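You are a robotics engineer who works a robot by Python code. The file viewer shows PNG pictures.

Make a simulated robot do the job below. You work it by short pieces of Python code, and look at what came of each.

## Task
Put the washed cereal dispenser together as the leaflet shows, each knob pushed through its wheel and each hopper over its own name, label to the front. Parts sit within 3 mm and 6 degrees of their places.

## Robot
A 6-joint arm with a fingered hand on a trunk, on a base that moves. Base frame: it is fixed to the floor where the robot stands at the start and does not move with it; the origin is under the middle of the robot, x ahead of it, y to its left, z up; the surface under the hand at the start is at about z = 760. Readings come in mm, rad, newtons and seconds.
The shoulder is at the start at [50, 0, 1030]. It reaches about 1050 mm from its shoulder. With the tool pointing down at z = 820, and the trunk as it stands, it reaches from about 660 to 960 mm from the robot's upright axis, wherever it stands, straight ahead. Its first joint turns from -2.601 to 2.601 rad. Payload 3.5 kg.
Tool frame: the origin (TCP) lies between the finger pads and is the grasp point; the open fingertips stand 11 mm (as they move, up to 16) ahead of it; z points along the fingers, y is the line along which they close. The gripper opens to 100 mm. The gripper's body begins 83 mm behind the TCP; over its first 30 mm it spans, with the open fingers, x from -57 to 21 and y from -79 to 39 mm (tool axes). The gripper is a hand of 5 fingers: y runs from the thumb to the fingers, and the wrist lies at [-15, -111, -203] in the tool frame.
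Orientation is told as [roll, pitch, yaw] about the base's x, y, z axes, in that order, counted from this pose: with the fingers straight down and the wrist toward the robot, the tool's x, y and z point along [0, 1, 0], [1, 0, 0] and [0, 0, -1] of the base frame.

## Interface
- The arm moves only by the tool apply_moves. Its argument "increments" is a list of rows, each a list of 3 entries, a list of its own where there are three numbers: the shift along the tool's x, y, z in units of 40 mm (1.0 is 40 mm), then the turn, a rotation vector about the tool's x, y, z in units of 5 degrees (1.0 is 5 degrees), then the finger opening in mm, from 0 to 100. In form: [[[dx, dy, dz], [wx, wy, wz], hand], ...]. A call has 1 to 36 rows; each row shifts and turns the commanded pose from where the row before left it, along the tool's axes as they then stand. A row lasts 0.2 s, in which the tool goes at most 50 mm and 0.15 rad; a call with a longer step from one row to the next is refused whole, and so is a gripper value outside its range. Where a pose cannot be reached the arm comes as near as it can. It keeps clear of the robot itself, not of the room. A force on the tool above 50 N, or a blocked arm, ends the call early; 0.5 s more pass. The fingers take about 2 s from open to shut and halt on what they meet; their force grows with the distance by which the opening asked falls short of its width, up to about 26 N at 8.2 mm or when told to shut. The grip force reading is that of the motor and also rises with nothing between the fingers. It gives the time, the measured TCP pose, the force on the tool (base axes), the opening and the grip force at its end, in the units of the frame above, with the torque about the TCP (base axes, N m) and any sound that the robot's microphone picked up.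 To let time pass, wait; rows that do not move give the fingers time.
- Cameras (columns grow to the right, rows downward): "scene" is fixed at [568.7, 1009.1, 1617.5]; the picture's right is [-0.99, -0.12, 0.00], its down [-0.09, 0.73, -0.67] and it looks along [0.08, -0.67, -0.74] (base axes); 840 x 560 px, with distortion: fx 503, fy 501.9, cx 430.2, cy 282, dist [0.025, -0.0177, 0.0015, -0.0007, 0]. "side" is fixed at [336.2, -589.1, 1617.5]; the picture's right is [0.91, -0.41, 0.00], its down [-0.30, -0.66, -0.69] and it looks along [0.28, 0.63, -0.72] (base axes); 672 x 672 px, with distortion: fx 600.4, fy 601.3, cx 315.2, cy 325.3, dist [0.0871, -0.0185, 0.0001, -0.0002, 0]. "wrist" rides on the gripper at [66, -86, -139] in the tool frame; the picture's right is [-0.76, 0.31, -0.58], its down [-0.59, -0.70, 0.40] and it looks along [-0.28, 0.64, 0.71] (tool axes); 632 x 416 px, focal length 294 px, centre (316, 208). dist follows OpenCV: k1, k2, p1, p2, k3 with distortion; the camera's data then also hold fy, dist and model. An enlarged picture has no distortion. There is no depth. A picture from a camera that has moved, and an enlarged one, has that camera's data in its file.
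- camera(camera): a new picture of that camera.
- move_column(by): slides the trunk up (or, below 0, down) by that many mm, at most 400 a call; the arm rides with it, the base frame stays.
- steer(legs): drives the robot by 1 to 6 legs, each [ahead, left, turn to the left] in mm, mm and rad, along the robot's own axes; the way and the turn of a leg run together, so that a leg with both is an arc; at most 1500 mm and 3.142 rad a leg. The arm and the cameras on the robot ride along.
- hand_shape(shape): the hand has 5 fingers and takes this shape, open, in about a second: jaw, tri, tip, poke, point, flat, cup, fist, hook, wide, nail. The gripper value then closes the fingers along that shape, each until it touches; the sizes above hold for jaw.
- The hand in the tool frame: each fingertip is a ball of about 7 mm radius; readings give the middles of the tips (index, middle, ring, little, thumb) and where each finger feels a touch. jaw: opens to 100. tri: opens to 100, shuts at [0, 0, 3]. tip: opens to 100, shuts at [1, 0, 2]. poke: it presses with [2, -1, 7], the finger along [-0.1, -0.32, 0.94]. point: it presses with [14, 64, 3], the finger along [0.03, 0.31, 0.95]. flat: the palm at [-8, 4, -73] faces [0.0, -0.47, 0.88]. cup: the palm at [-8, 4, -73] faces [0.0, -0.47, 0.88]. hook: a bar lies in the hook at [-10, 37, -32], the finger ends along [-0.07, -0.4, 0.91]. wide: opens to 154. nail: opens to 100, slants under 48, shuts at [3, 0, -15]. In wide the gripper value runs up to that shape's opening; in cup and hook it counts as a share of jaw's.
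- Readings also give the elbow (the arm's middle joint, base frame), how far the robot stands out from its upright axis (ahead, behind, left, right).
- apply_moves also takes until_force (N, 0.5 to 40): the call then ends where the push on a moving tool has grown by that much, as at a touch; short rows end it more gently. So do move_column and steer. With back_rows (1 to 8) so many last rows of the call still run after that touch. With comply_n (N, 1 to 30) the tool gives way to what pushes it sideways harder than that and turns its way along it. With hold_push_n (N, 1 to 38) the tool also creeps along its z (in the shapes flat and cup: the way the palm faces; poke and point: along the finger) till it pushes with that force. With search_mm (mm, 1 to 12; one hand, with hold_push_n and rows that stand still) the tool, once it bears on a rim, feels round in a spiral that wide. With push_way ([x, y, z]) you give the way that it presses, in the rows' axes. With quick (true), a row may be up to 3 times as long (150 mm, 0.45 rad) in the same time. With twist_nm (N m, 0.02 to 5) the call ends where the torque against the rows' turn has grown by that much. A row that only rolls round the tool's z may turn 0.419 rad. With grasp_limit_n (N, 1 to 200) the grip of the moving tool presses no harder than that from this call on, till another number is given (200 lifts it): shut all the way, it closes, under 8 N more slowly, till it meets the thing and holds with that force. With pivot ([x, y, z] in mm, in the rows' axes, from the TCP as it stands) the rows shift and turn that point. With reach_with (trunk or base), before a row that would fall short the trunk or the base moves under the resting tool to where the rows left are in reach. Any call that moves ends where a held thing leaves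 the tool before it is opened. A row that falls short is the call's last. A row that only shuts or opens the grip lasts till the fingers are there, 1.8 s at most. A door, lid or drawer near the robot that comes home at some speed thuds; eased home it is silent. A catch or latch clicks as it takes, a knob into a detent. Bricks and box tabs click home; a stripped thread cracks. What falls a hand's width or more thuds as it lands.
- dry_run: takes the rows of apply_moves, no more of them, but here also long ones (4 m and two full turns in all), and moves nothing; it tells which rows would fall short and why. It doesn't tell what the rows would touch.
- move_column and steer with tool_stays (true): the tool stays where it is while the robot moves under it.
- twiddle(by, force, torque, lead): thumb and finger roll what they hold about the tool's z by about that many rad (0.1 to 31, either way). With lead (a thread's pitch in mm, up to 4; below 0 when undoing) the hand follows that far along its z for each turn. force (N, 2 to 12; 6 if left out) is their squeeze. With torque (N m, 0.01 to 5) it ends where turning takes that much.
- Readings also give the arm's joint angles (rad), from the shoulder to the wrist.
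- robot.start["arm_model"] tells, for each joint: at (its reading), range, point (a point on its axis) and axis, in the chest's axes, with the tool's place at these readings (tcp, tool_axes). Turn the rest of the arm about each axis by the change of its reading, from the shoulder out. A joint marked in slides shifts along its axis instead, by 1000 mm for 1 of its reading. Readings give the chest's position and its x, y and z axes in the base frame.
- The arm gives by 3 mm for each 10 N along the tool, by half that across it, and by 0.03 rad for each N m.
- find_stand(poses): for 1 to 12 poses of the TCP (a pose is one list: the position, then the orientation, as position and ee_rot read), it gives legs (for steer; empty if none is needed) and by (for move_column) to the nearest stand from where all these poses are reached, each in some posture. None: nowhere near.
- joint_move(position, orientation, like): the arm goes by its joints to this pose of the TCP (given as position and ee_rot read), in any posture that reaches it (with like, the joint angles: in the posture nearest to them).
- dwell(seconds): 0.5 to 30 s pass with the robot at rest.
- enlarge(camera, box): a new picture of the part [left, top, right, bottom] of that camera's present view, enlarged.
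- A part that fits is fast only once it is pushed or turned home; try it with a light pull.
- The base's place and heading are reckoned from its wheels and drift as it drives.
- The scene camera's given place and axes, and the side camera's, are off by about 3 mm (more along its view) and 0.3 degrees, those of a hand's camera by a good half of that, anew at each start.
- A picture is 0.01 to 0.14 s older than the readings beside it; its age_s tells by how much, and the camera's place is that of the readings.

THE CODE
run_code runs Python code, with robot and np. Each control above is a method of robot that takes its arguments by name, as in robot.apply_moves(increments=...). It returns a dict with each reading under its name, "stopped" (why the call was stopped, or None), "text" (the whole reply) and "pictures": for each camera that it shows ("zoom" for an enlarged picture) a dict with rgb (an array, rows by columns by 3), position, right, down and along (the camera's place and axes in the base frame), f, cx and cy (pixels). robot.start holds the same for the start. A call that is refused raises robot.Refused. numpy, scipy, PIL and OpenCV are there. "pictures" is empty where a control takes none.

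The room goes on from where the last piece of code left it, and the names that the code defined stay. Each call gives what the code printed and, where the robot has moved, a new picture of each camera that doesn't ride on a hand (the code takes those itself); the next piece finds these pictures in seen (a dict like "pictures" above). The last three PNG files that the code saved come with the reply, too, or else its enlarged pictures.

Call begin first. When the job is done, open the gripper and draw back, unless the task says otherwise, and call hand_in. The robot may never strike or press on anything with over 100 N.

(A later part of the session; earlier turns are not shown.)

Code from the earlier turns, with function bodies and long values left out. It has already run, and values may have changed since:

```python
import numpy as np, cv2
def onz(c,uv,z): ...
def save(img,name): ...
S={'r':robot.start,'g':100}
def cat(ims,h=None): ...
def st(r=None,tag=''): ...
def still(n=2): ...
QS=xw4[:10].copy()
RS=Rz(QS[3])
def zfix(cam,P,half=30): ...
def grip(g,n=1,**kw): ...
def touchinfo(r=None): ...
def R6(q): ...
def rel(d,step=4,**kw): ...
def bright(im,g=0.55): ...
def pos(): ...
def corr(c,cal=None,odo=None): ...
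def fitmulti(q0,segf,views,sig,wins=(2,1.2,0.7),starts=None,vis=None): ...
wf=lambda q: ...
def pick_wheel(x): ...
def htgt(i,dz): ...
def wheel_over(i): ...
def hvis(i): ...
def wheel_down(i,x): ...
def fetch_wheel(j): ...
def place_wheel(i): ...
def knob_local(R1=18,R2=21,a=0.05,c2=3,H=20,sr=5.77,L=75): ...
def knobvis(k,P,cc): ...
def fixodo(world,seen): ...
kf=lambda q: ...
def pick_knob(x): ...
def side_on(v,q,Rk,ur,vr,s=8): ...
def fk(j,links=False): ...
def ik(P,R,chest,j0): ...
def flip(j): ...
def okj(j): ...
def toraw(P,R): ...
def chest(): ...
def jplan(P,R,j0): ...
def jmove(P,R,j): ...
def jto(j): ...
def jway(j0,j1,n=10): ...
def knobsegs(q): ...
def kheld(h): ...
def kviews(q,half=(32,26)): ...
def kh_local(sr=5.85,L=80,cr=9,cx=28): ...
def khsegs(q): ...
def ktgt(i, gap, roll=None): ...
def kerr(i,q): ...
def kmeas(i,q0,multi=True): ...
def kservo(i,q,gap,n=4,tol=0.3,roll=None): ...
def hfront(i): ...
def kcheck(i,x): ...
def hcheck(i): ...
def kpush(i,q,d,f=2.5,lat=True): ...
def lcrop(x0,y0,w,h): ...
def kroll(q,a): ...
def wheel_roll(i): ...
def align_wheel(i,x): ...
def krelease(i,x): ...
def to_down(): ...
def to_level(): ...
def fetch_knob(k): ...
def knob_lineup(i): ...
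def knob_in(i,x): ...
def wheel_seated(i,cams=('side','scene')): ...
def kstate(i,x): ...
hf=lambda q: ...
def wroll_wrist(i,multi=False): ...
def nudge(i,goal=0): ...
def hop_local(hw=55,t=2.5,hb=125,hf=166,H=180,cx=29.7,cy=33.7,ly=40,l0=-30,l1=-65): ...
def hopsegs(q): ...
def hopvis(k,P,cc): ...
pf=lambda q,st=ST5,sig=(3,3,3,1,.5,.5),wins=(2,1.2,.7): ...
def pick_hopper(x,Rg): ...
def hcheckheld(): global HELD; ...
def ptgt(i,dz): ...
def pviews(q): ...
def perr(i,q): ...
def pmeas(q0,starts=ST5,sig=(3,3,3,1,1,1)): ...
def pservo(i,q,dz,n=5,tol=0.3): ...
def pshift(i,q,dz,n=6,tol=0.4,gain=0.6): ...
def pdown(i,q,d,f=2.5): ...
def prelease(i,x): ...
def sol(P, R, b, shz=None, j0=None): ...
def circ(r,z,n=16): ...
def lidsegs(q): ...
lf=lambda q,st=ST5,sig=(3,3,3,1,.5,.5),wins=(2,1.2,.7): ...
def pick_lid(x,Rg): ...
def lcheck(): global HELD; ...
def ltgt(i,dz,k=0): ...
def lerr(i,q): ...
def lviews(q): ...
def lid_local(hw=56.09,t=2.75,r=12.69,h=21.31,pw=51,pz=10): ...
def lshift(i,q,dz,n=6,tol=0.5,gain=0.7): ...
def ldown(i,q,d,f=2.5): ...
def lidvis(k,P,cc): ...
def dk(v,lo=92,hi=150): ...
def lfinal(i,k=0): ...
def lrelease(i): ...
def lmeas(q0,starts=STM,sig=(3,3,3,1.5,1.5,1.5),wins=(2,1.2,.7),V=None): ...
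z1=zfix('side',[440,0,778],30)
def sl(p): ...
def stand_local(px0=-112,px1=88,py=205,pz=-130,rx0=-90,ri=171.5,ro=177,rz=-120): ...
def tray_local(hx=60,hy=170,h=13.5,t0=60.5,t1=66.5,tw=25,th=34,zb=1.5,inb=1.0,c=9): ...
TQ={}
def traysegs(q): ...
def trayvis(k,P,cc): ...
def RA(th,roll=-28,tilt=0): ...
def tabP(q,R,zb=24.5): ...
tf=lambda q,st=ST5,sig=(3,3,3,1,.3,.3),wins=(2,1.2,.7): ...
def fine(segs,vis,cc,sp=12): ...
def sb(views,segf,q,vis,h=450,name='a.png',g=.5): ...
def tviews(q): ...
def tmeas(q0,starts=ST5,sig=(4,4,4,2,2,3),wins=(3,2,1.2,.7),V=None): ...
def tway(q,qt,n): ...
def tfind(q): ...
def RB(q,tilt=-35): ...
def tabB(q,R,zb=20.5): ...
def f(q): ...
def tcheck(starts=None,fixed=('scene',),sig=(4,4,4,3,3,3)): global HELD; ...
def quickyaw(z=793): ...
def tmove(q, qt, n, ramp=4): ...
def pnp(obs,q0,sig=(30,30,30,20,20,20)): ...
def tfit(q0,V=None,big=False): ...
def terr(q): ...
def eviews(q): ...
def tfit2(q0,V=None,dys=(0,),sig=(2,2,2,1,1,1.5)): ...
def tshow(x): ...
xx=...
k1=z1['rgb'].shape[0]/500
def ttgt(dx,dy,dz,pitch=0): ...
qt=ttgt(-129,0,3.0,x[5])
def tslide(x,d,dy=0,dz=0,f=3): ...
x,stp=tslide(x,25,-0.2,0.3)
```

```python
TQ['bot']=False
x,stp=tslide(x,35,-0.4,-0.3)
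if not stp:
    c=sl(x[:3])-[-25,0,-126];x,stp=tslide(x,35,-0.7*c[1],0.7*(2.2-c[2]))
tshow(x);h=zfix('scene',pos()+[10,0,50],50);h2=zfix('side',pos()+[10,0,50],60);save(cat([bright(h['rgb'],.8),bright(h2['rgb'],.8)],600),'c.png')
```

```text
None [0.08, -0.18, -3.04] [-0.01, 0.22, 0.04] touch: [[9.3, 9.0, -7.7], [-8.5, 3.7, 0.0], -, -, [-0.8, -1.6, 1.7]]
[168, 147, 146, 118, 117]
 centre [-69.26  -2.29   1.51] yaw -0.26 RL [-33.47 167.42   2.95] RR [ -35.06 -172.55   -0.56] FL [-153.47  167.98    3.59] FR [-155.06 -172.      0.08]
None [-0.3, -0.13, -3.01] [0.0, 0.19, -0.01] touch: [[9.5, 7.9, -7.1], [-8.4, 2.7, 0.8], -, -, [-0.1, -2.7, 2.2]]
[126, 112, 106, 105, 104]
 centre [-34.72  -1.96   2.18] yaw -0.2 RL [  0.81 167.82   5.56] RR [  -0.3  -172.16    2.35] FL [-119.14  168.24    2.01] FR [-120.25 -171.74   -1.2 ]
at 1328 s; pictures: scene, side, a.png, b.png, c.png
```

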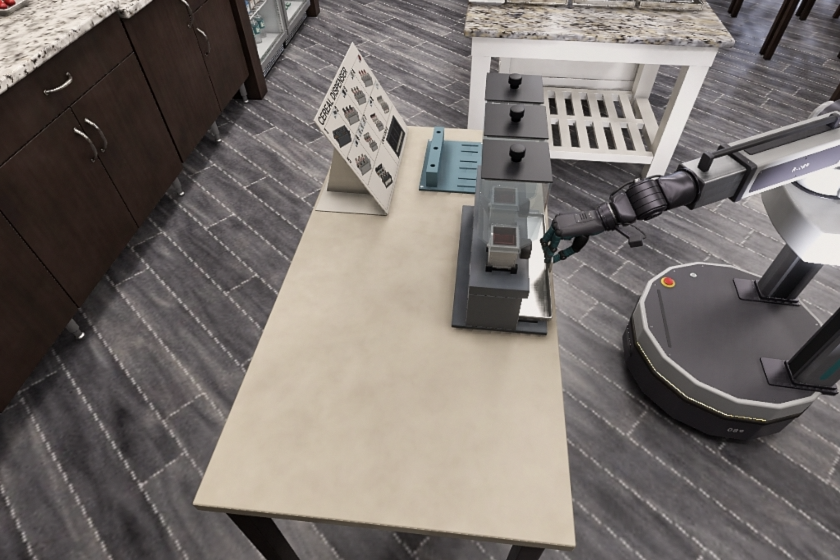

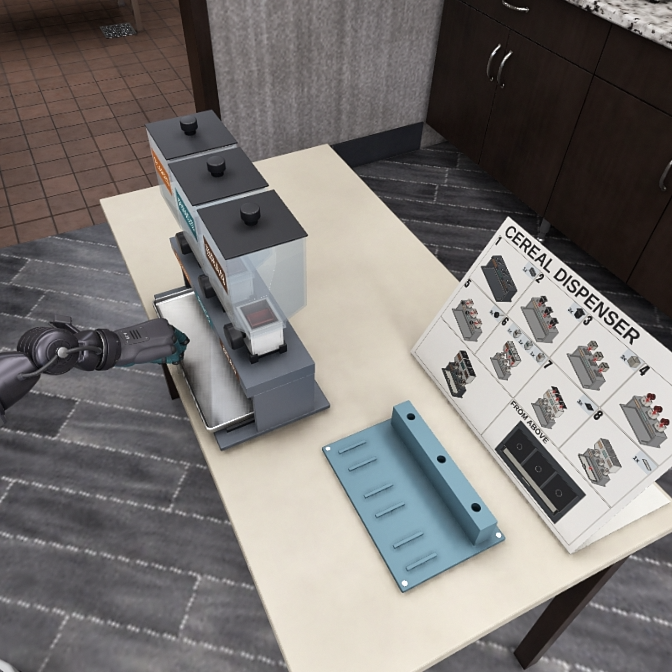

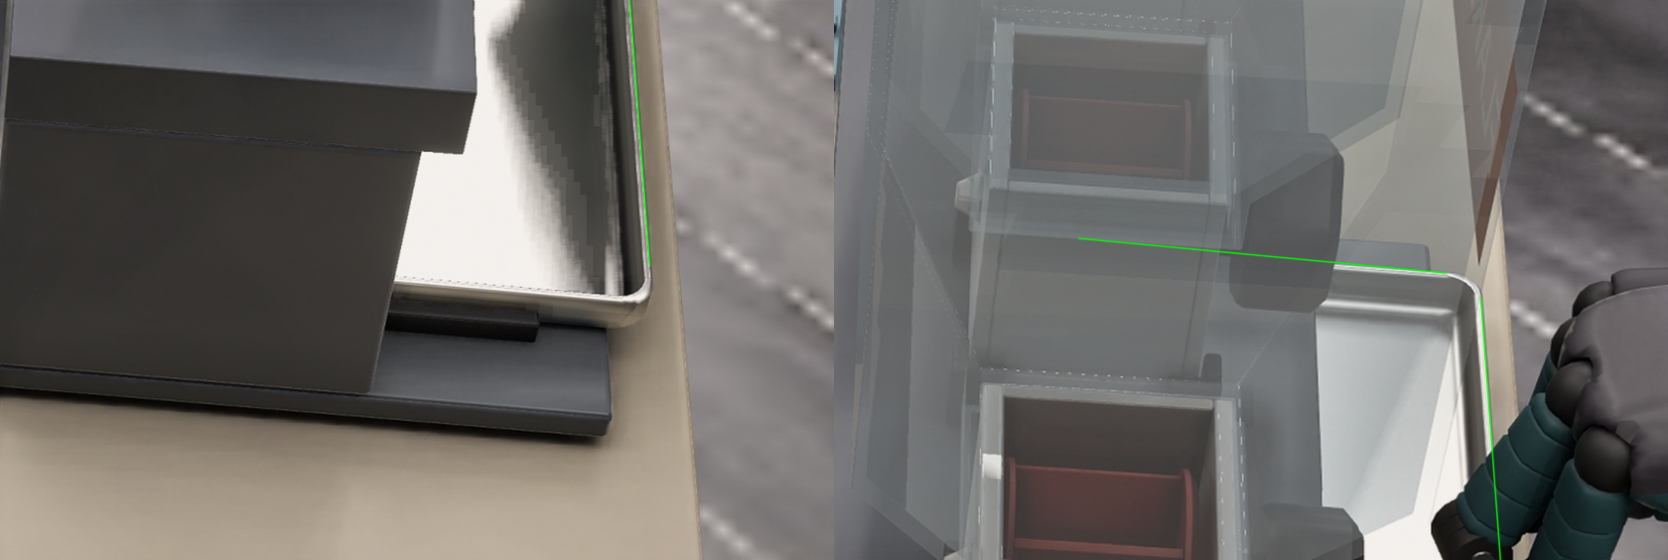

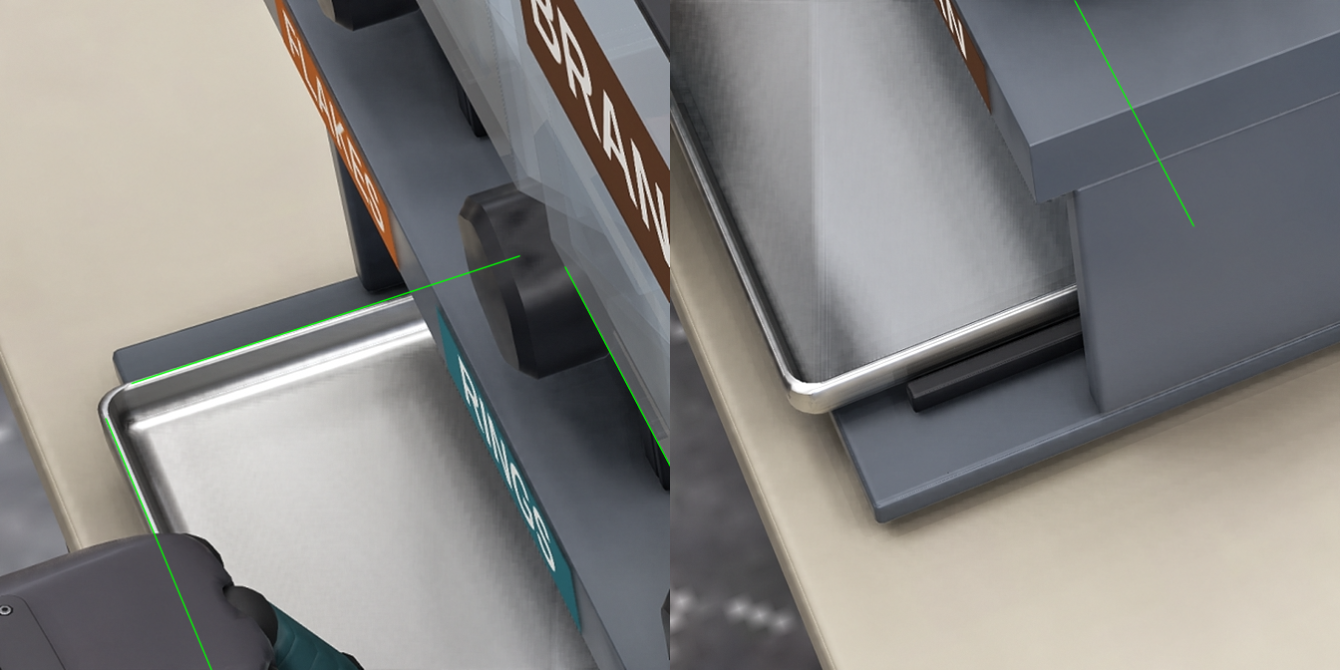

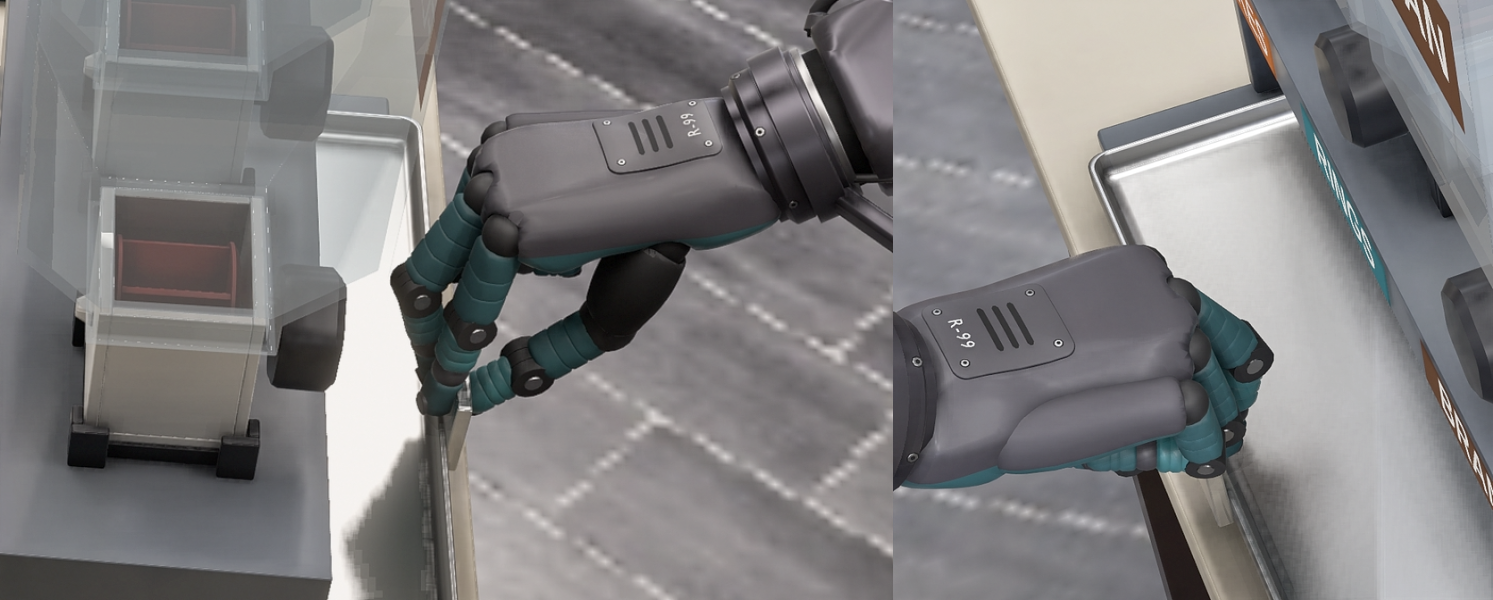

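```python
def tfront(dx):
    q0=ttgt(dx,0,1.5);L=q0[:3]+R6(q0)@[50,-168,6];Rr=q0[:3]+R6(q0)@[50,168,6]
    V=[zfix('scene',L,28),zfix('scene',Rr,24),zfix('side',L,30),zfix('side',Rr,40)];S['V']=V
    x,_=fitmulti(q0,traysegs,V,(4,1.5,1.5,1,.4,.5),wins=(2,1.2,.7),vis=trayvis2,starts=[(a,0,c) for a in (-4,-2,0,2,4) for c in (-1,1)]);print(S['sc']);terr(x)
    sb(V[:2],traysegs,x,trayvis2,h=560,g=1);sb(V[2:],traysegs,x,trayvis2,h=670,g=1,name='b.png');return x
def trayvis2(k,P,cc):
    l=(P-QS[:3])@RS;return trayvis(k,P,cc)&(l[:,0]<-68)&(abs(l[:,1])>TQ.get('ymin',70))
r=rel(RS@[28,0,0],step=2,until_force=3);print(r['stopped']);r=still(4);print(r.get('mean force'),r['wrist_torque'],touchinfo()[-1])
x=tfront(-6.5)
```

```text
None
[0.01, -1.91, -2.83] [-0.02, 0.21, -0.03] touch: [[10.4, 7.5, -6.9], [-8.0, 3.3, 0.9], -, -, [0.3, -2.6, 2.2]]
[47, 47, 47, 47, 45, 45, 42, 39, 25, 7]
 centre [-6.76 -0.05  1.25] yaw -0.0 RL [ 28.24 169.95   1.24] RR [  28.23 -170.05    1.31] FL [-91.76 169.95   1.19] FR [ -91.77 -170.05    1.25]
at 1333 s; pictures: scene, side, a.png, b.png
```

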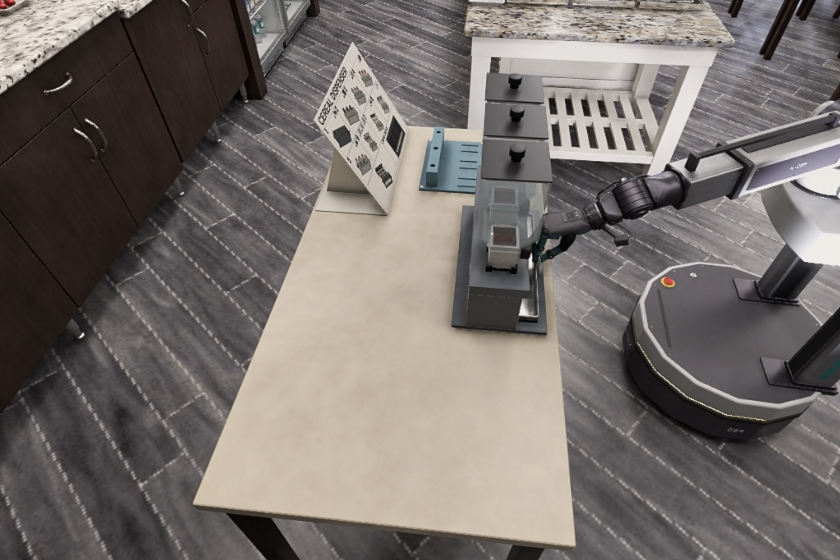

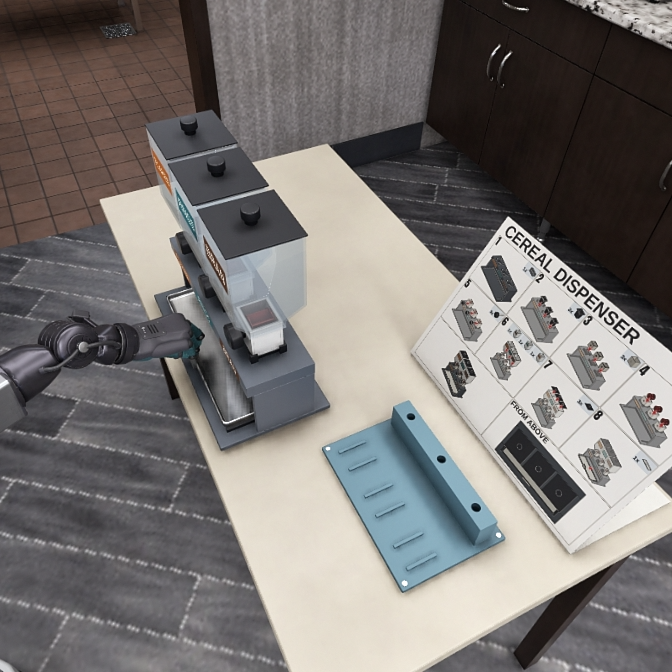

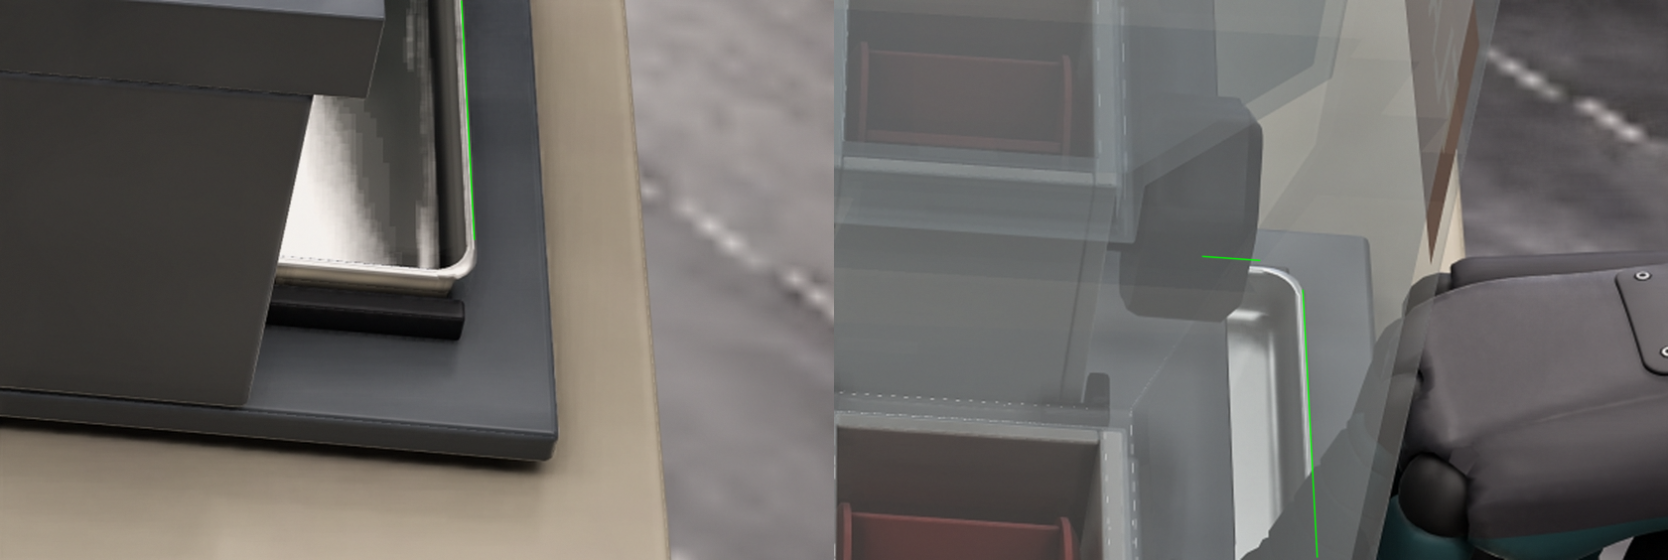

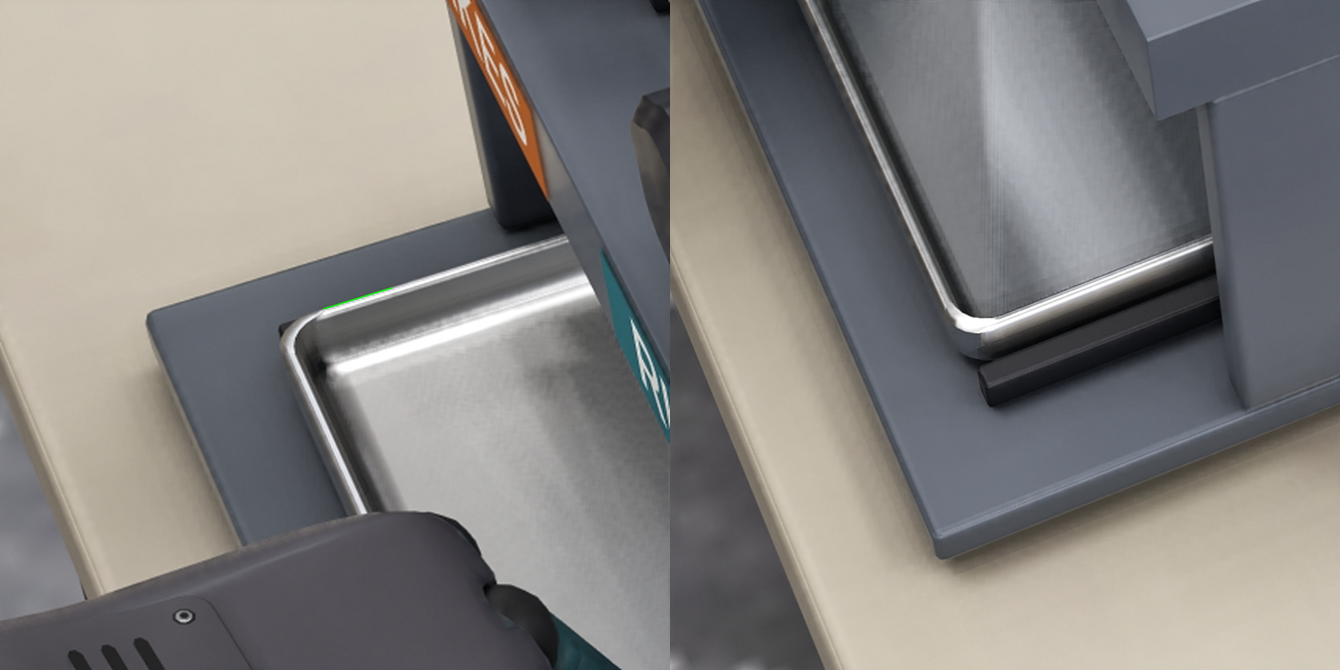

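```python
rel(RS@[0,-1.4,0],step=1);r=still(3);print(r.get('mean force'))
r=rel(RS@[9,0,0],step=1,until_force=3);print(r['stopped']);r=still(4);print(r.get('mean force'),r['wrist_torque'],touchinfo()[-1])
x=tfront(0)
```

```text
[-0.07, 0.44, -2.29]
None
[-2.15, 0.33, -2.7] [0.04, 0.19, -0.05] touch: [[10.0, 7.9, -7.3], [-9.2, 3.0, 1.6], -, -, [1.7, -2.8, 2.1]]
[41, 41, 40, 40, 40, 38, 5, 3, 3, 1]
 centre [ 1.28 -0.29  1.18] yaw 0.03 RL [ 36.2  169.74   1.04] RR [  36.37 -170.26    1.38] FL [-83.8  169.68   0.99] FR [ -83.63 -170.32    1.33]
at 1337 s; pictures: scene, side, a.png, b.png
```

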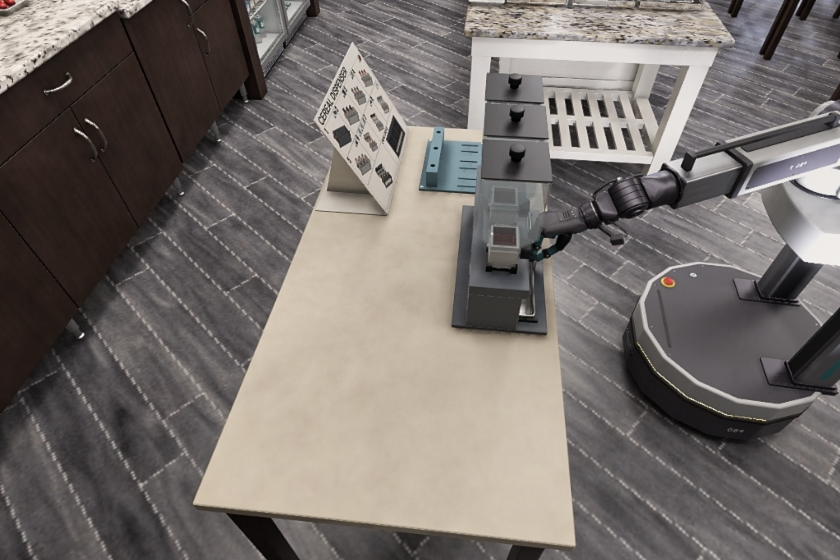

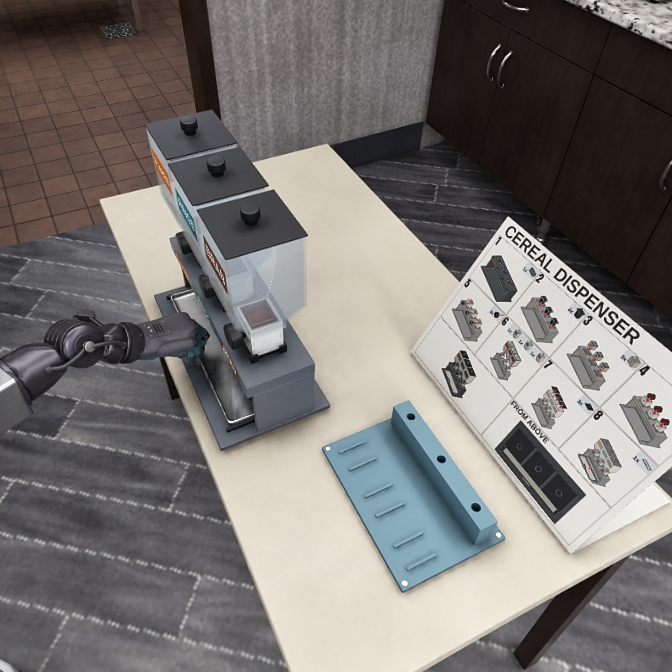

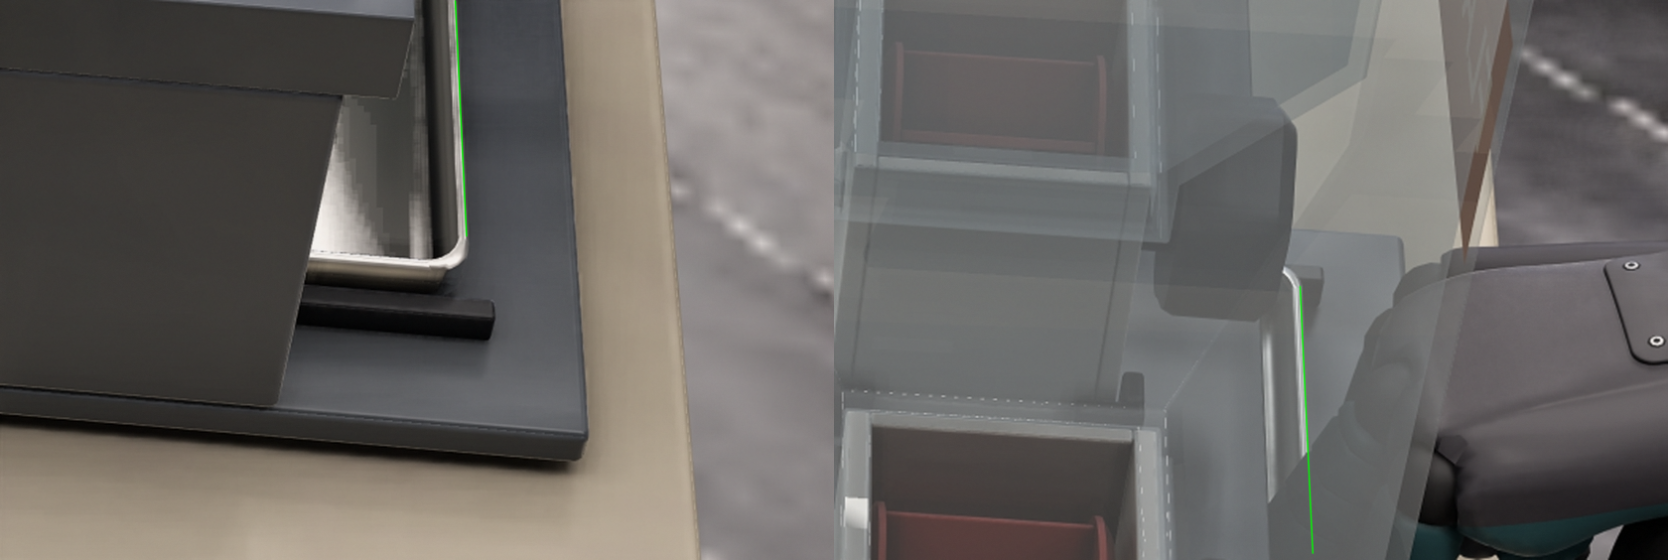

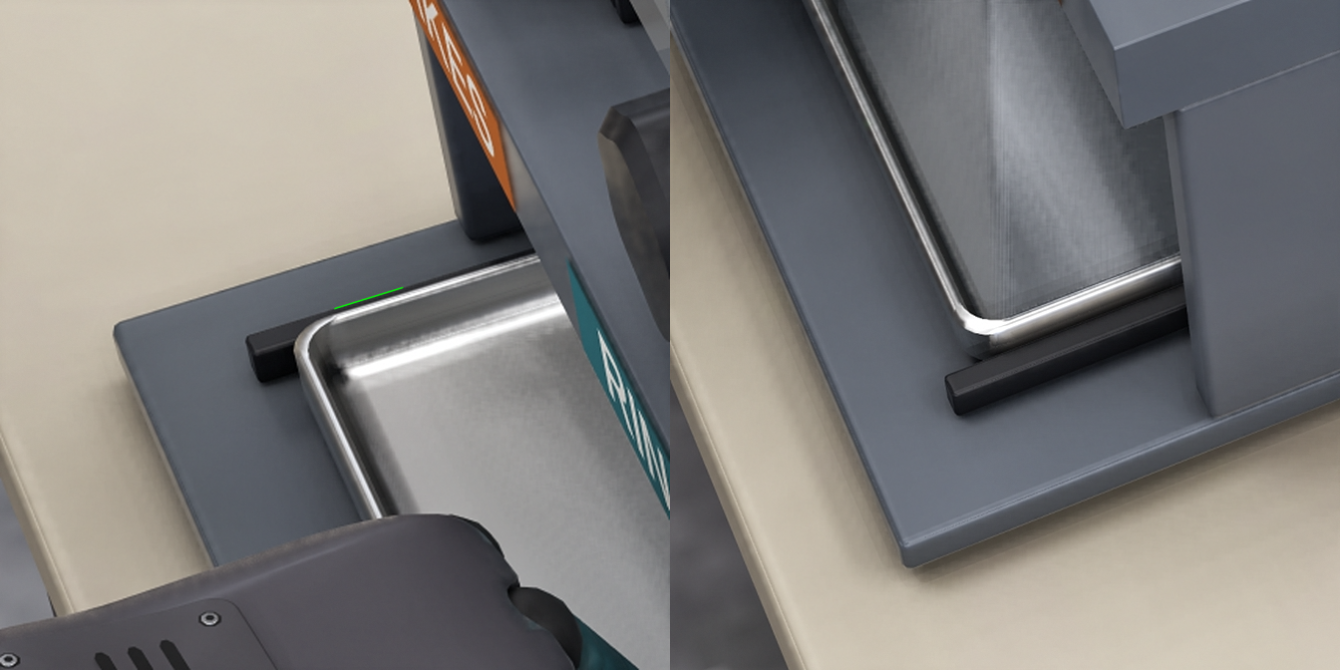

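```python
rel(RS@[-1.1,0.4,0],step=1);r=still(3);print(r.get('mean force'))
for i in range(4):
    rel([0,0,-1],step=1);r=still(3);print(r.get('mean force'),r['wrist_torque'])
    if r['mean force'][2]>-0.8: break
grip(0,3,grasp_limit_n=10);grip(0,2,grasp_limit_n=4);print(S['r']['opening'],S['r']['gripper_force'],S['r']['wrist_force'])
for g in (8,11,15,19): grip(g,1)
r=still(3);print(touchinfo()[-1],r.get('mean force'))
x=tfront(0)
h=zfix('scene',pos()+[10,0,50],50);h2=zfix('side',pos()+[10,0,50],60);save(cat([bright(h['rgb'],.8),bright(h2['rgb'],.8)],600),'c.png')
```

```text
[-0.33, -0.01, -2.32]
[0.51, -1.04, -0.01] [0.0, 0.15, -0.05]
7.6 4.2 [0.3, -0.1, 0.3]
fingertips: [[8.1, 15.9, 3.8], [-8.3, 16.0, 4.4], [-24.0, -16.5, -41.6], [-33.2, -16.1, -49.3], [0.6, -17.1, 2.7]] [-0.34, 0.28, 0.15]
[40, 40, 40, 39, 39, 39, 5, 5, 5, 4]
 centre [ 1.18 -0.16  1.32] yaw 0.04 RL [ 36.06 169.88   1.25] RR [  36.3  -170.12    1.42] FL [-83.94 169.8    1.23] FR [ -83.7 -170.2    1.4]
at 1345 s; pictures: scene, side, a.png, b.png, c.png
```

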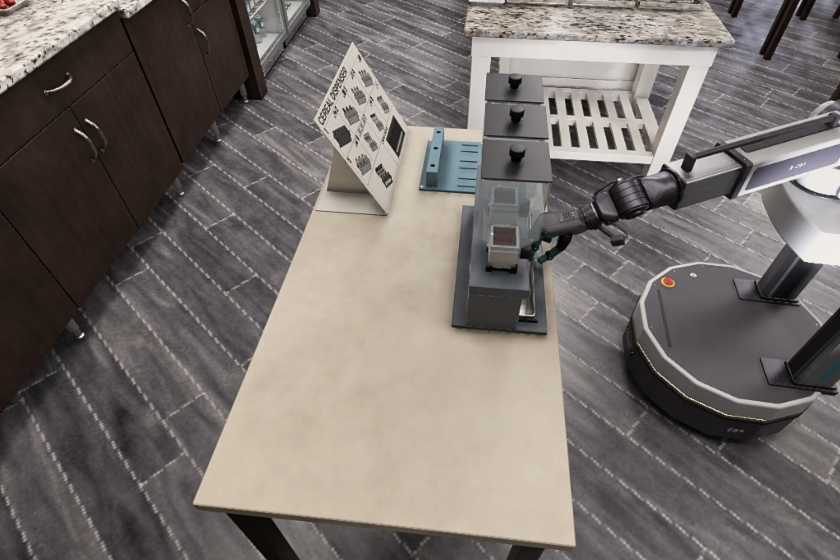

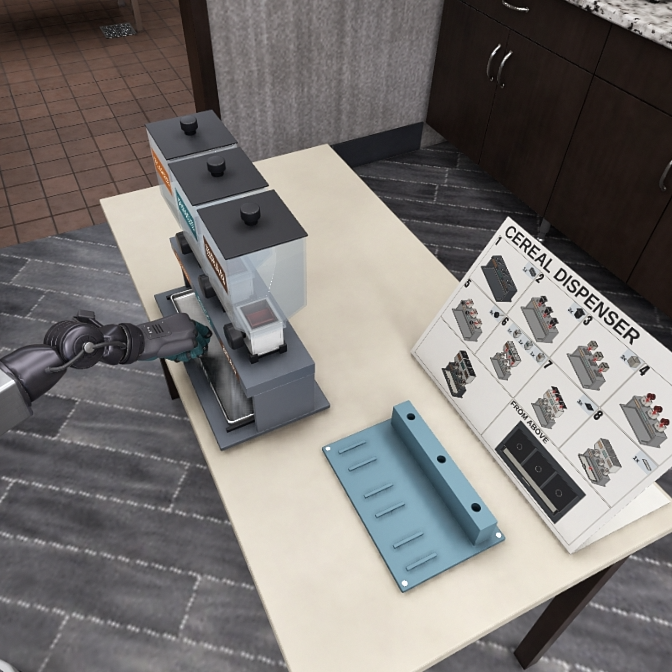

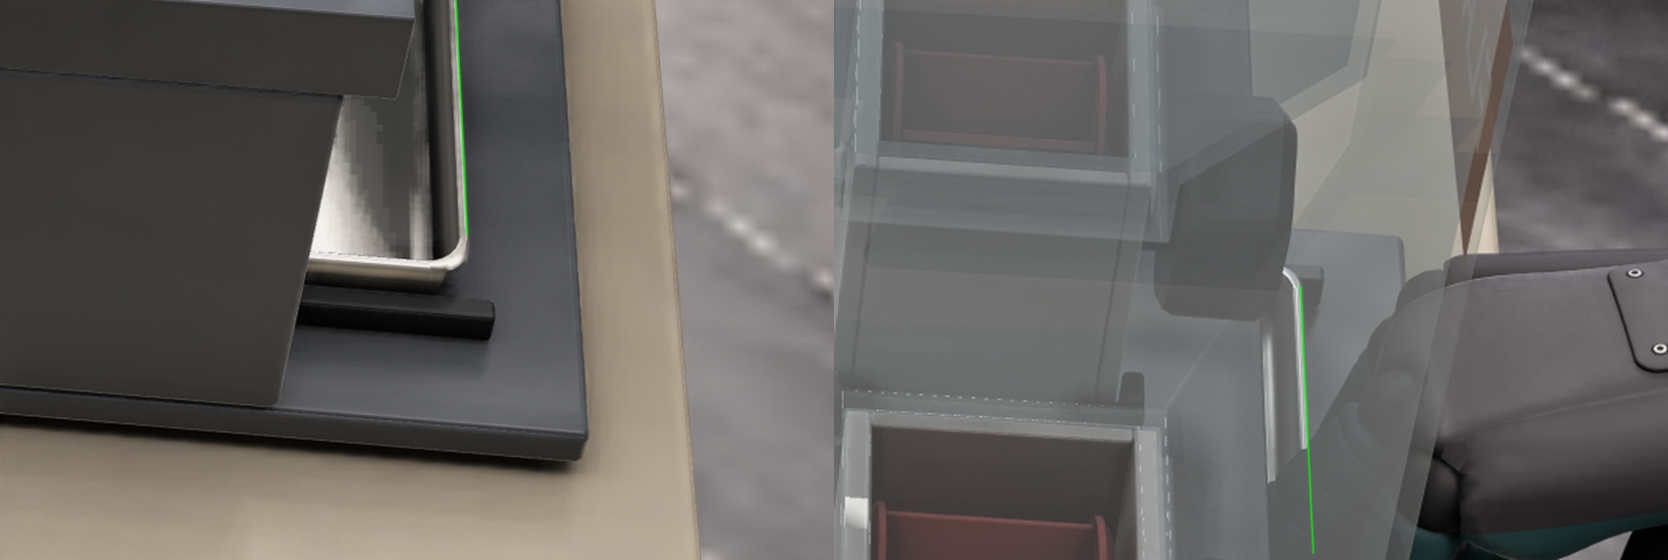

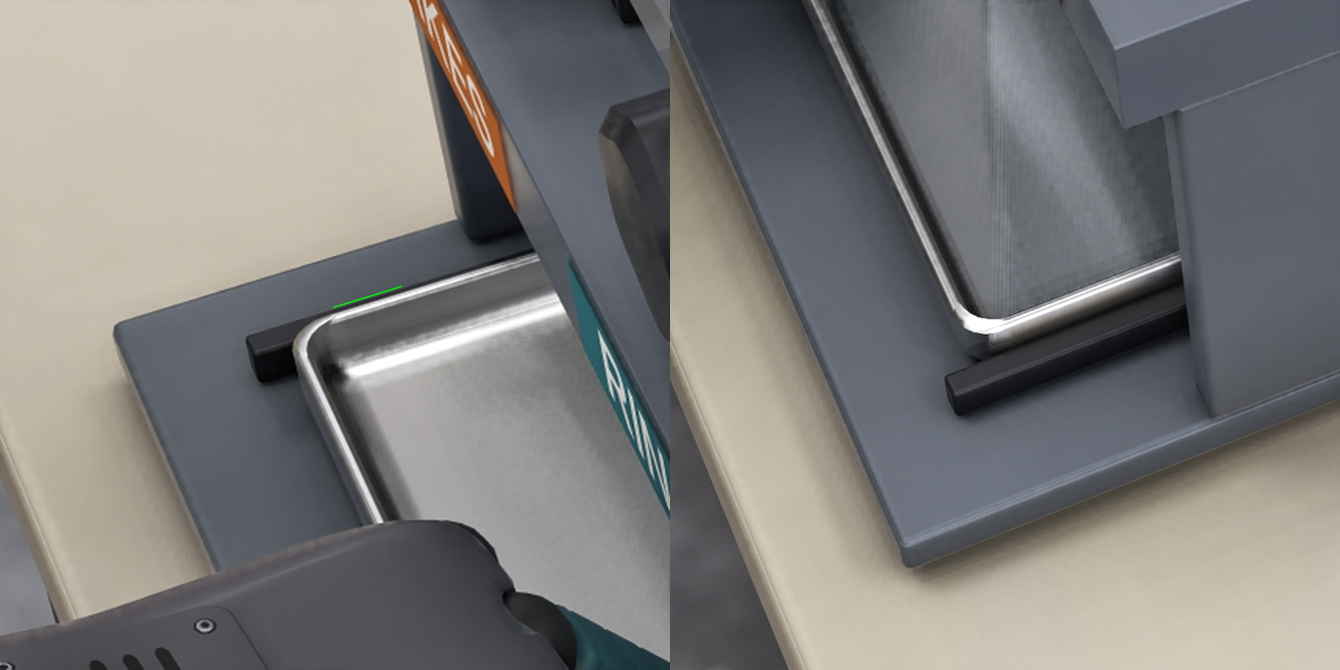

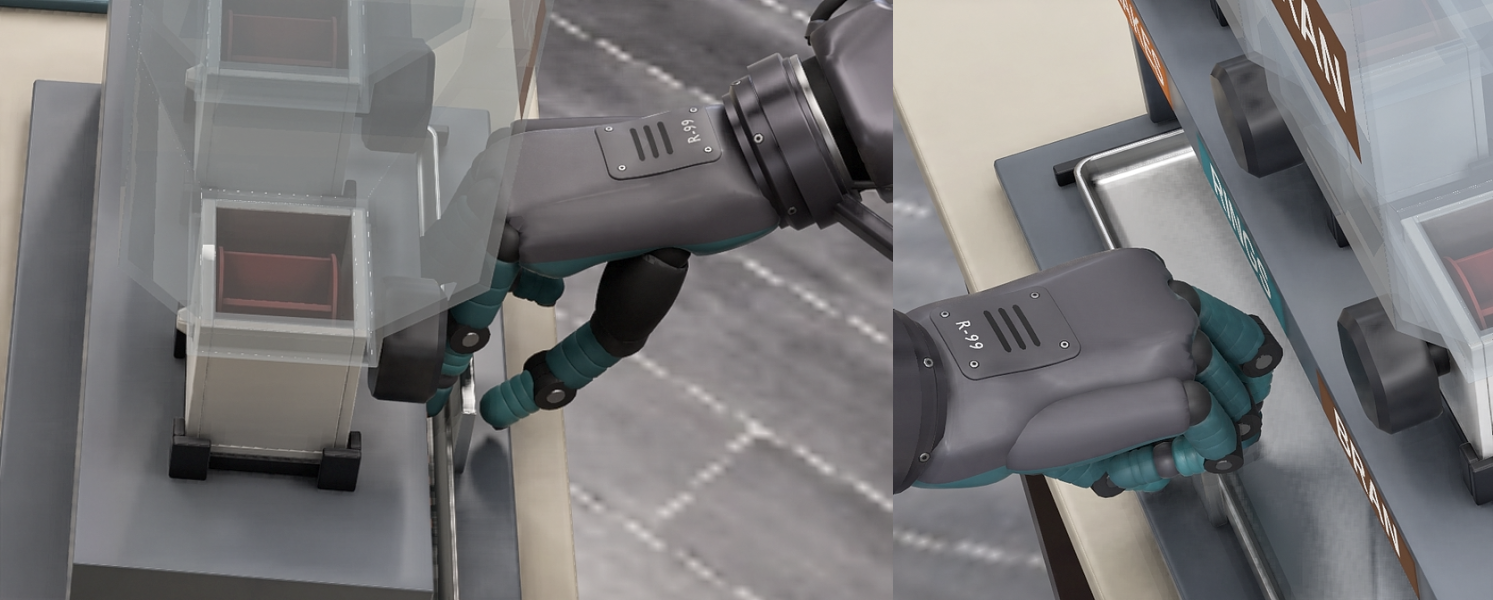

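```python
r=rel(RS@[-3,0,20],step=2,until_force=2);print(r['stopped'],touchinfo()[-1])
if not r['stopped']:
    r=rel(RS@[-14,0,10],step=2,until_force=2);print(r['stopped'],touchinfo()[-1])
if not r['stopped']:
    r=rel(RS@[-75,0,45],step=8);st()
TQ['ymin']=-1;TQ['bot']=True
q0=ttgt(1,0,0);V=[zfix('scene',q0[:3]+[-60,0,10],70),zfix('side',q0[:3]+[-60,0,10],115)];x=tfront(1)
sb(V,traysegs,x,trayvis2,h=670,g=1,name='c.png')
```

```text
None fingertips: [[8.1, 15.9, 3.8], [-8.3, 16.0, 4.4], [-24.0, -16.5, -41.6], [-33.2, -16.1, -49.3], [0.6, -17.1, 2.7]]
None fingertips: [[8.1, 15.9, 3.8], [-8.3, 16.0, 4.4], [-24.0, -16.5, -41.6], [-33.2, -16.1, -49.3], [0.6, -17.1, 2.7]]
 p [348.1, 163.1, 872.4] e [  4.4 -21.4   6.9] F [-0.6, -0.2, 0.2] op 17.3 gf 0.0 stop None
[55, 54, 53, 53, 50, 49, 43, 33, 8, 6]
 centre [ 1.26 -0.08  1.54] yaw 0.05 RL [ 36.12 169.97   1.24] RR [  36.4  -170.03    1.83] FL [-83.88 169.87   1.25] FR [ -83.6  -170.13    1.84]
at 1352 s; pictures: scene, side, a.png, b.png, c.png
```

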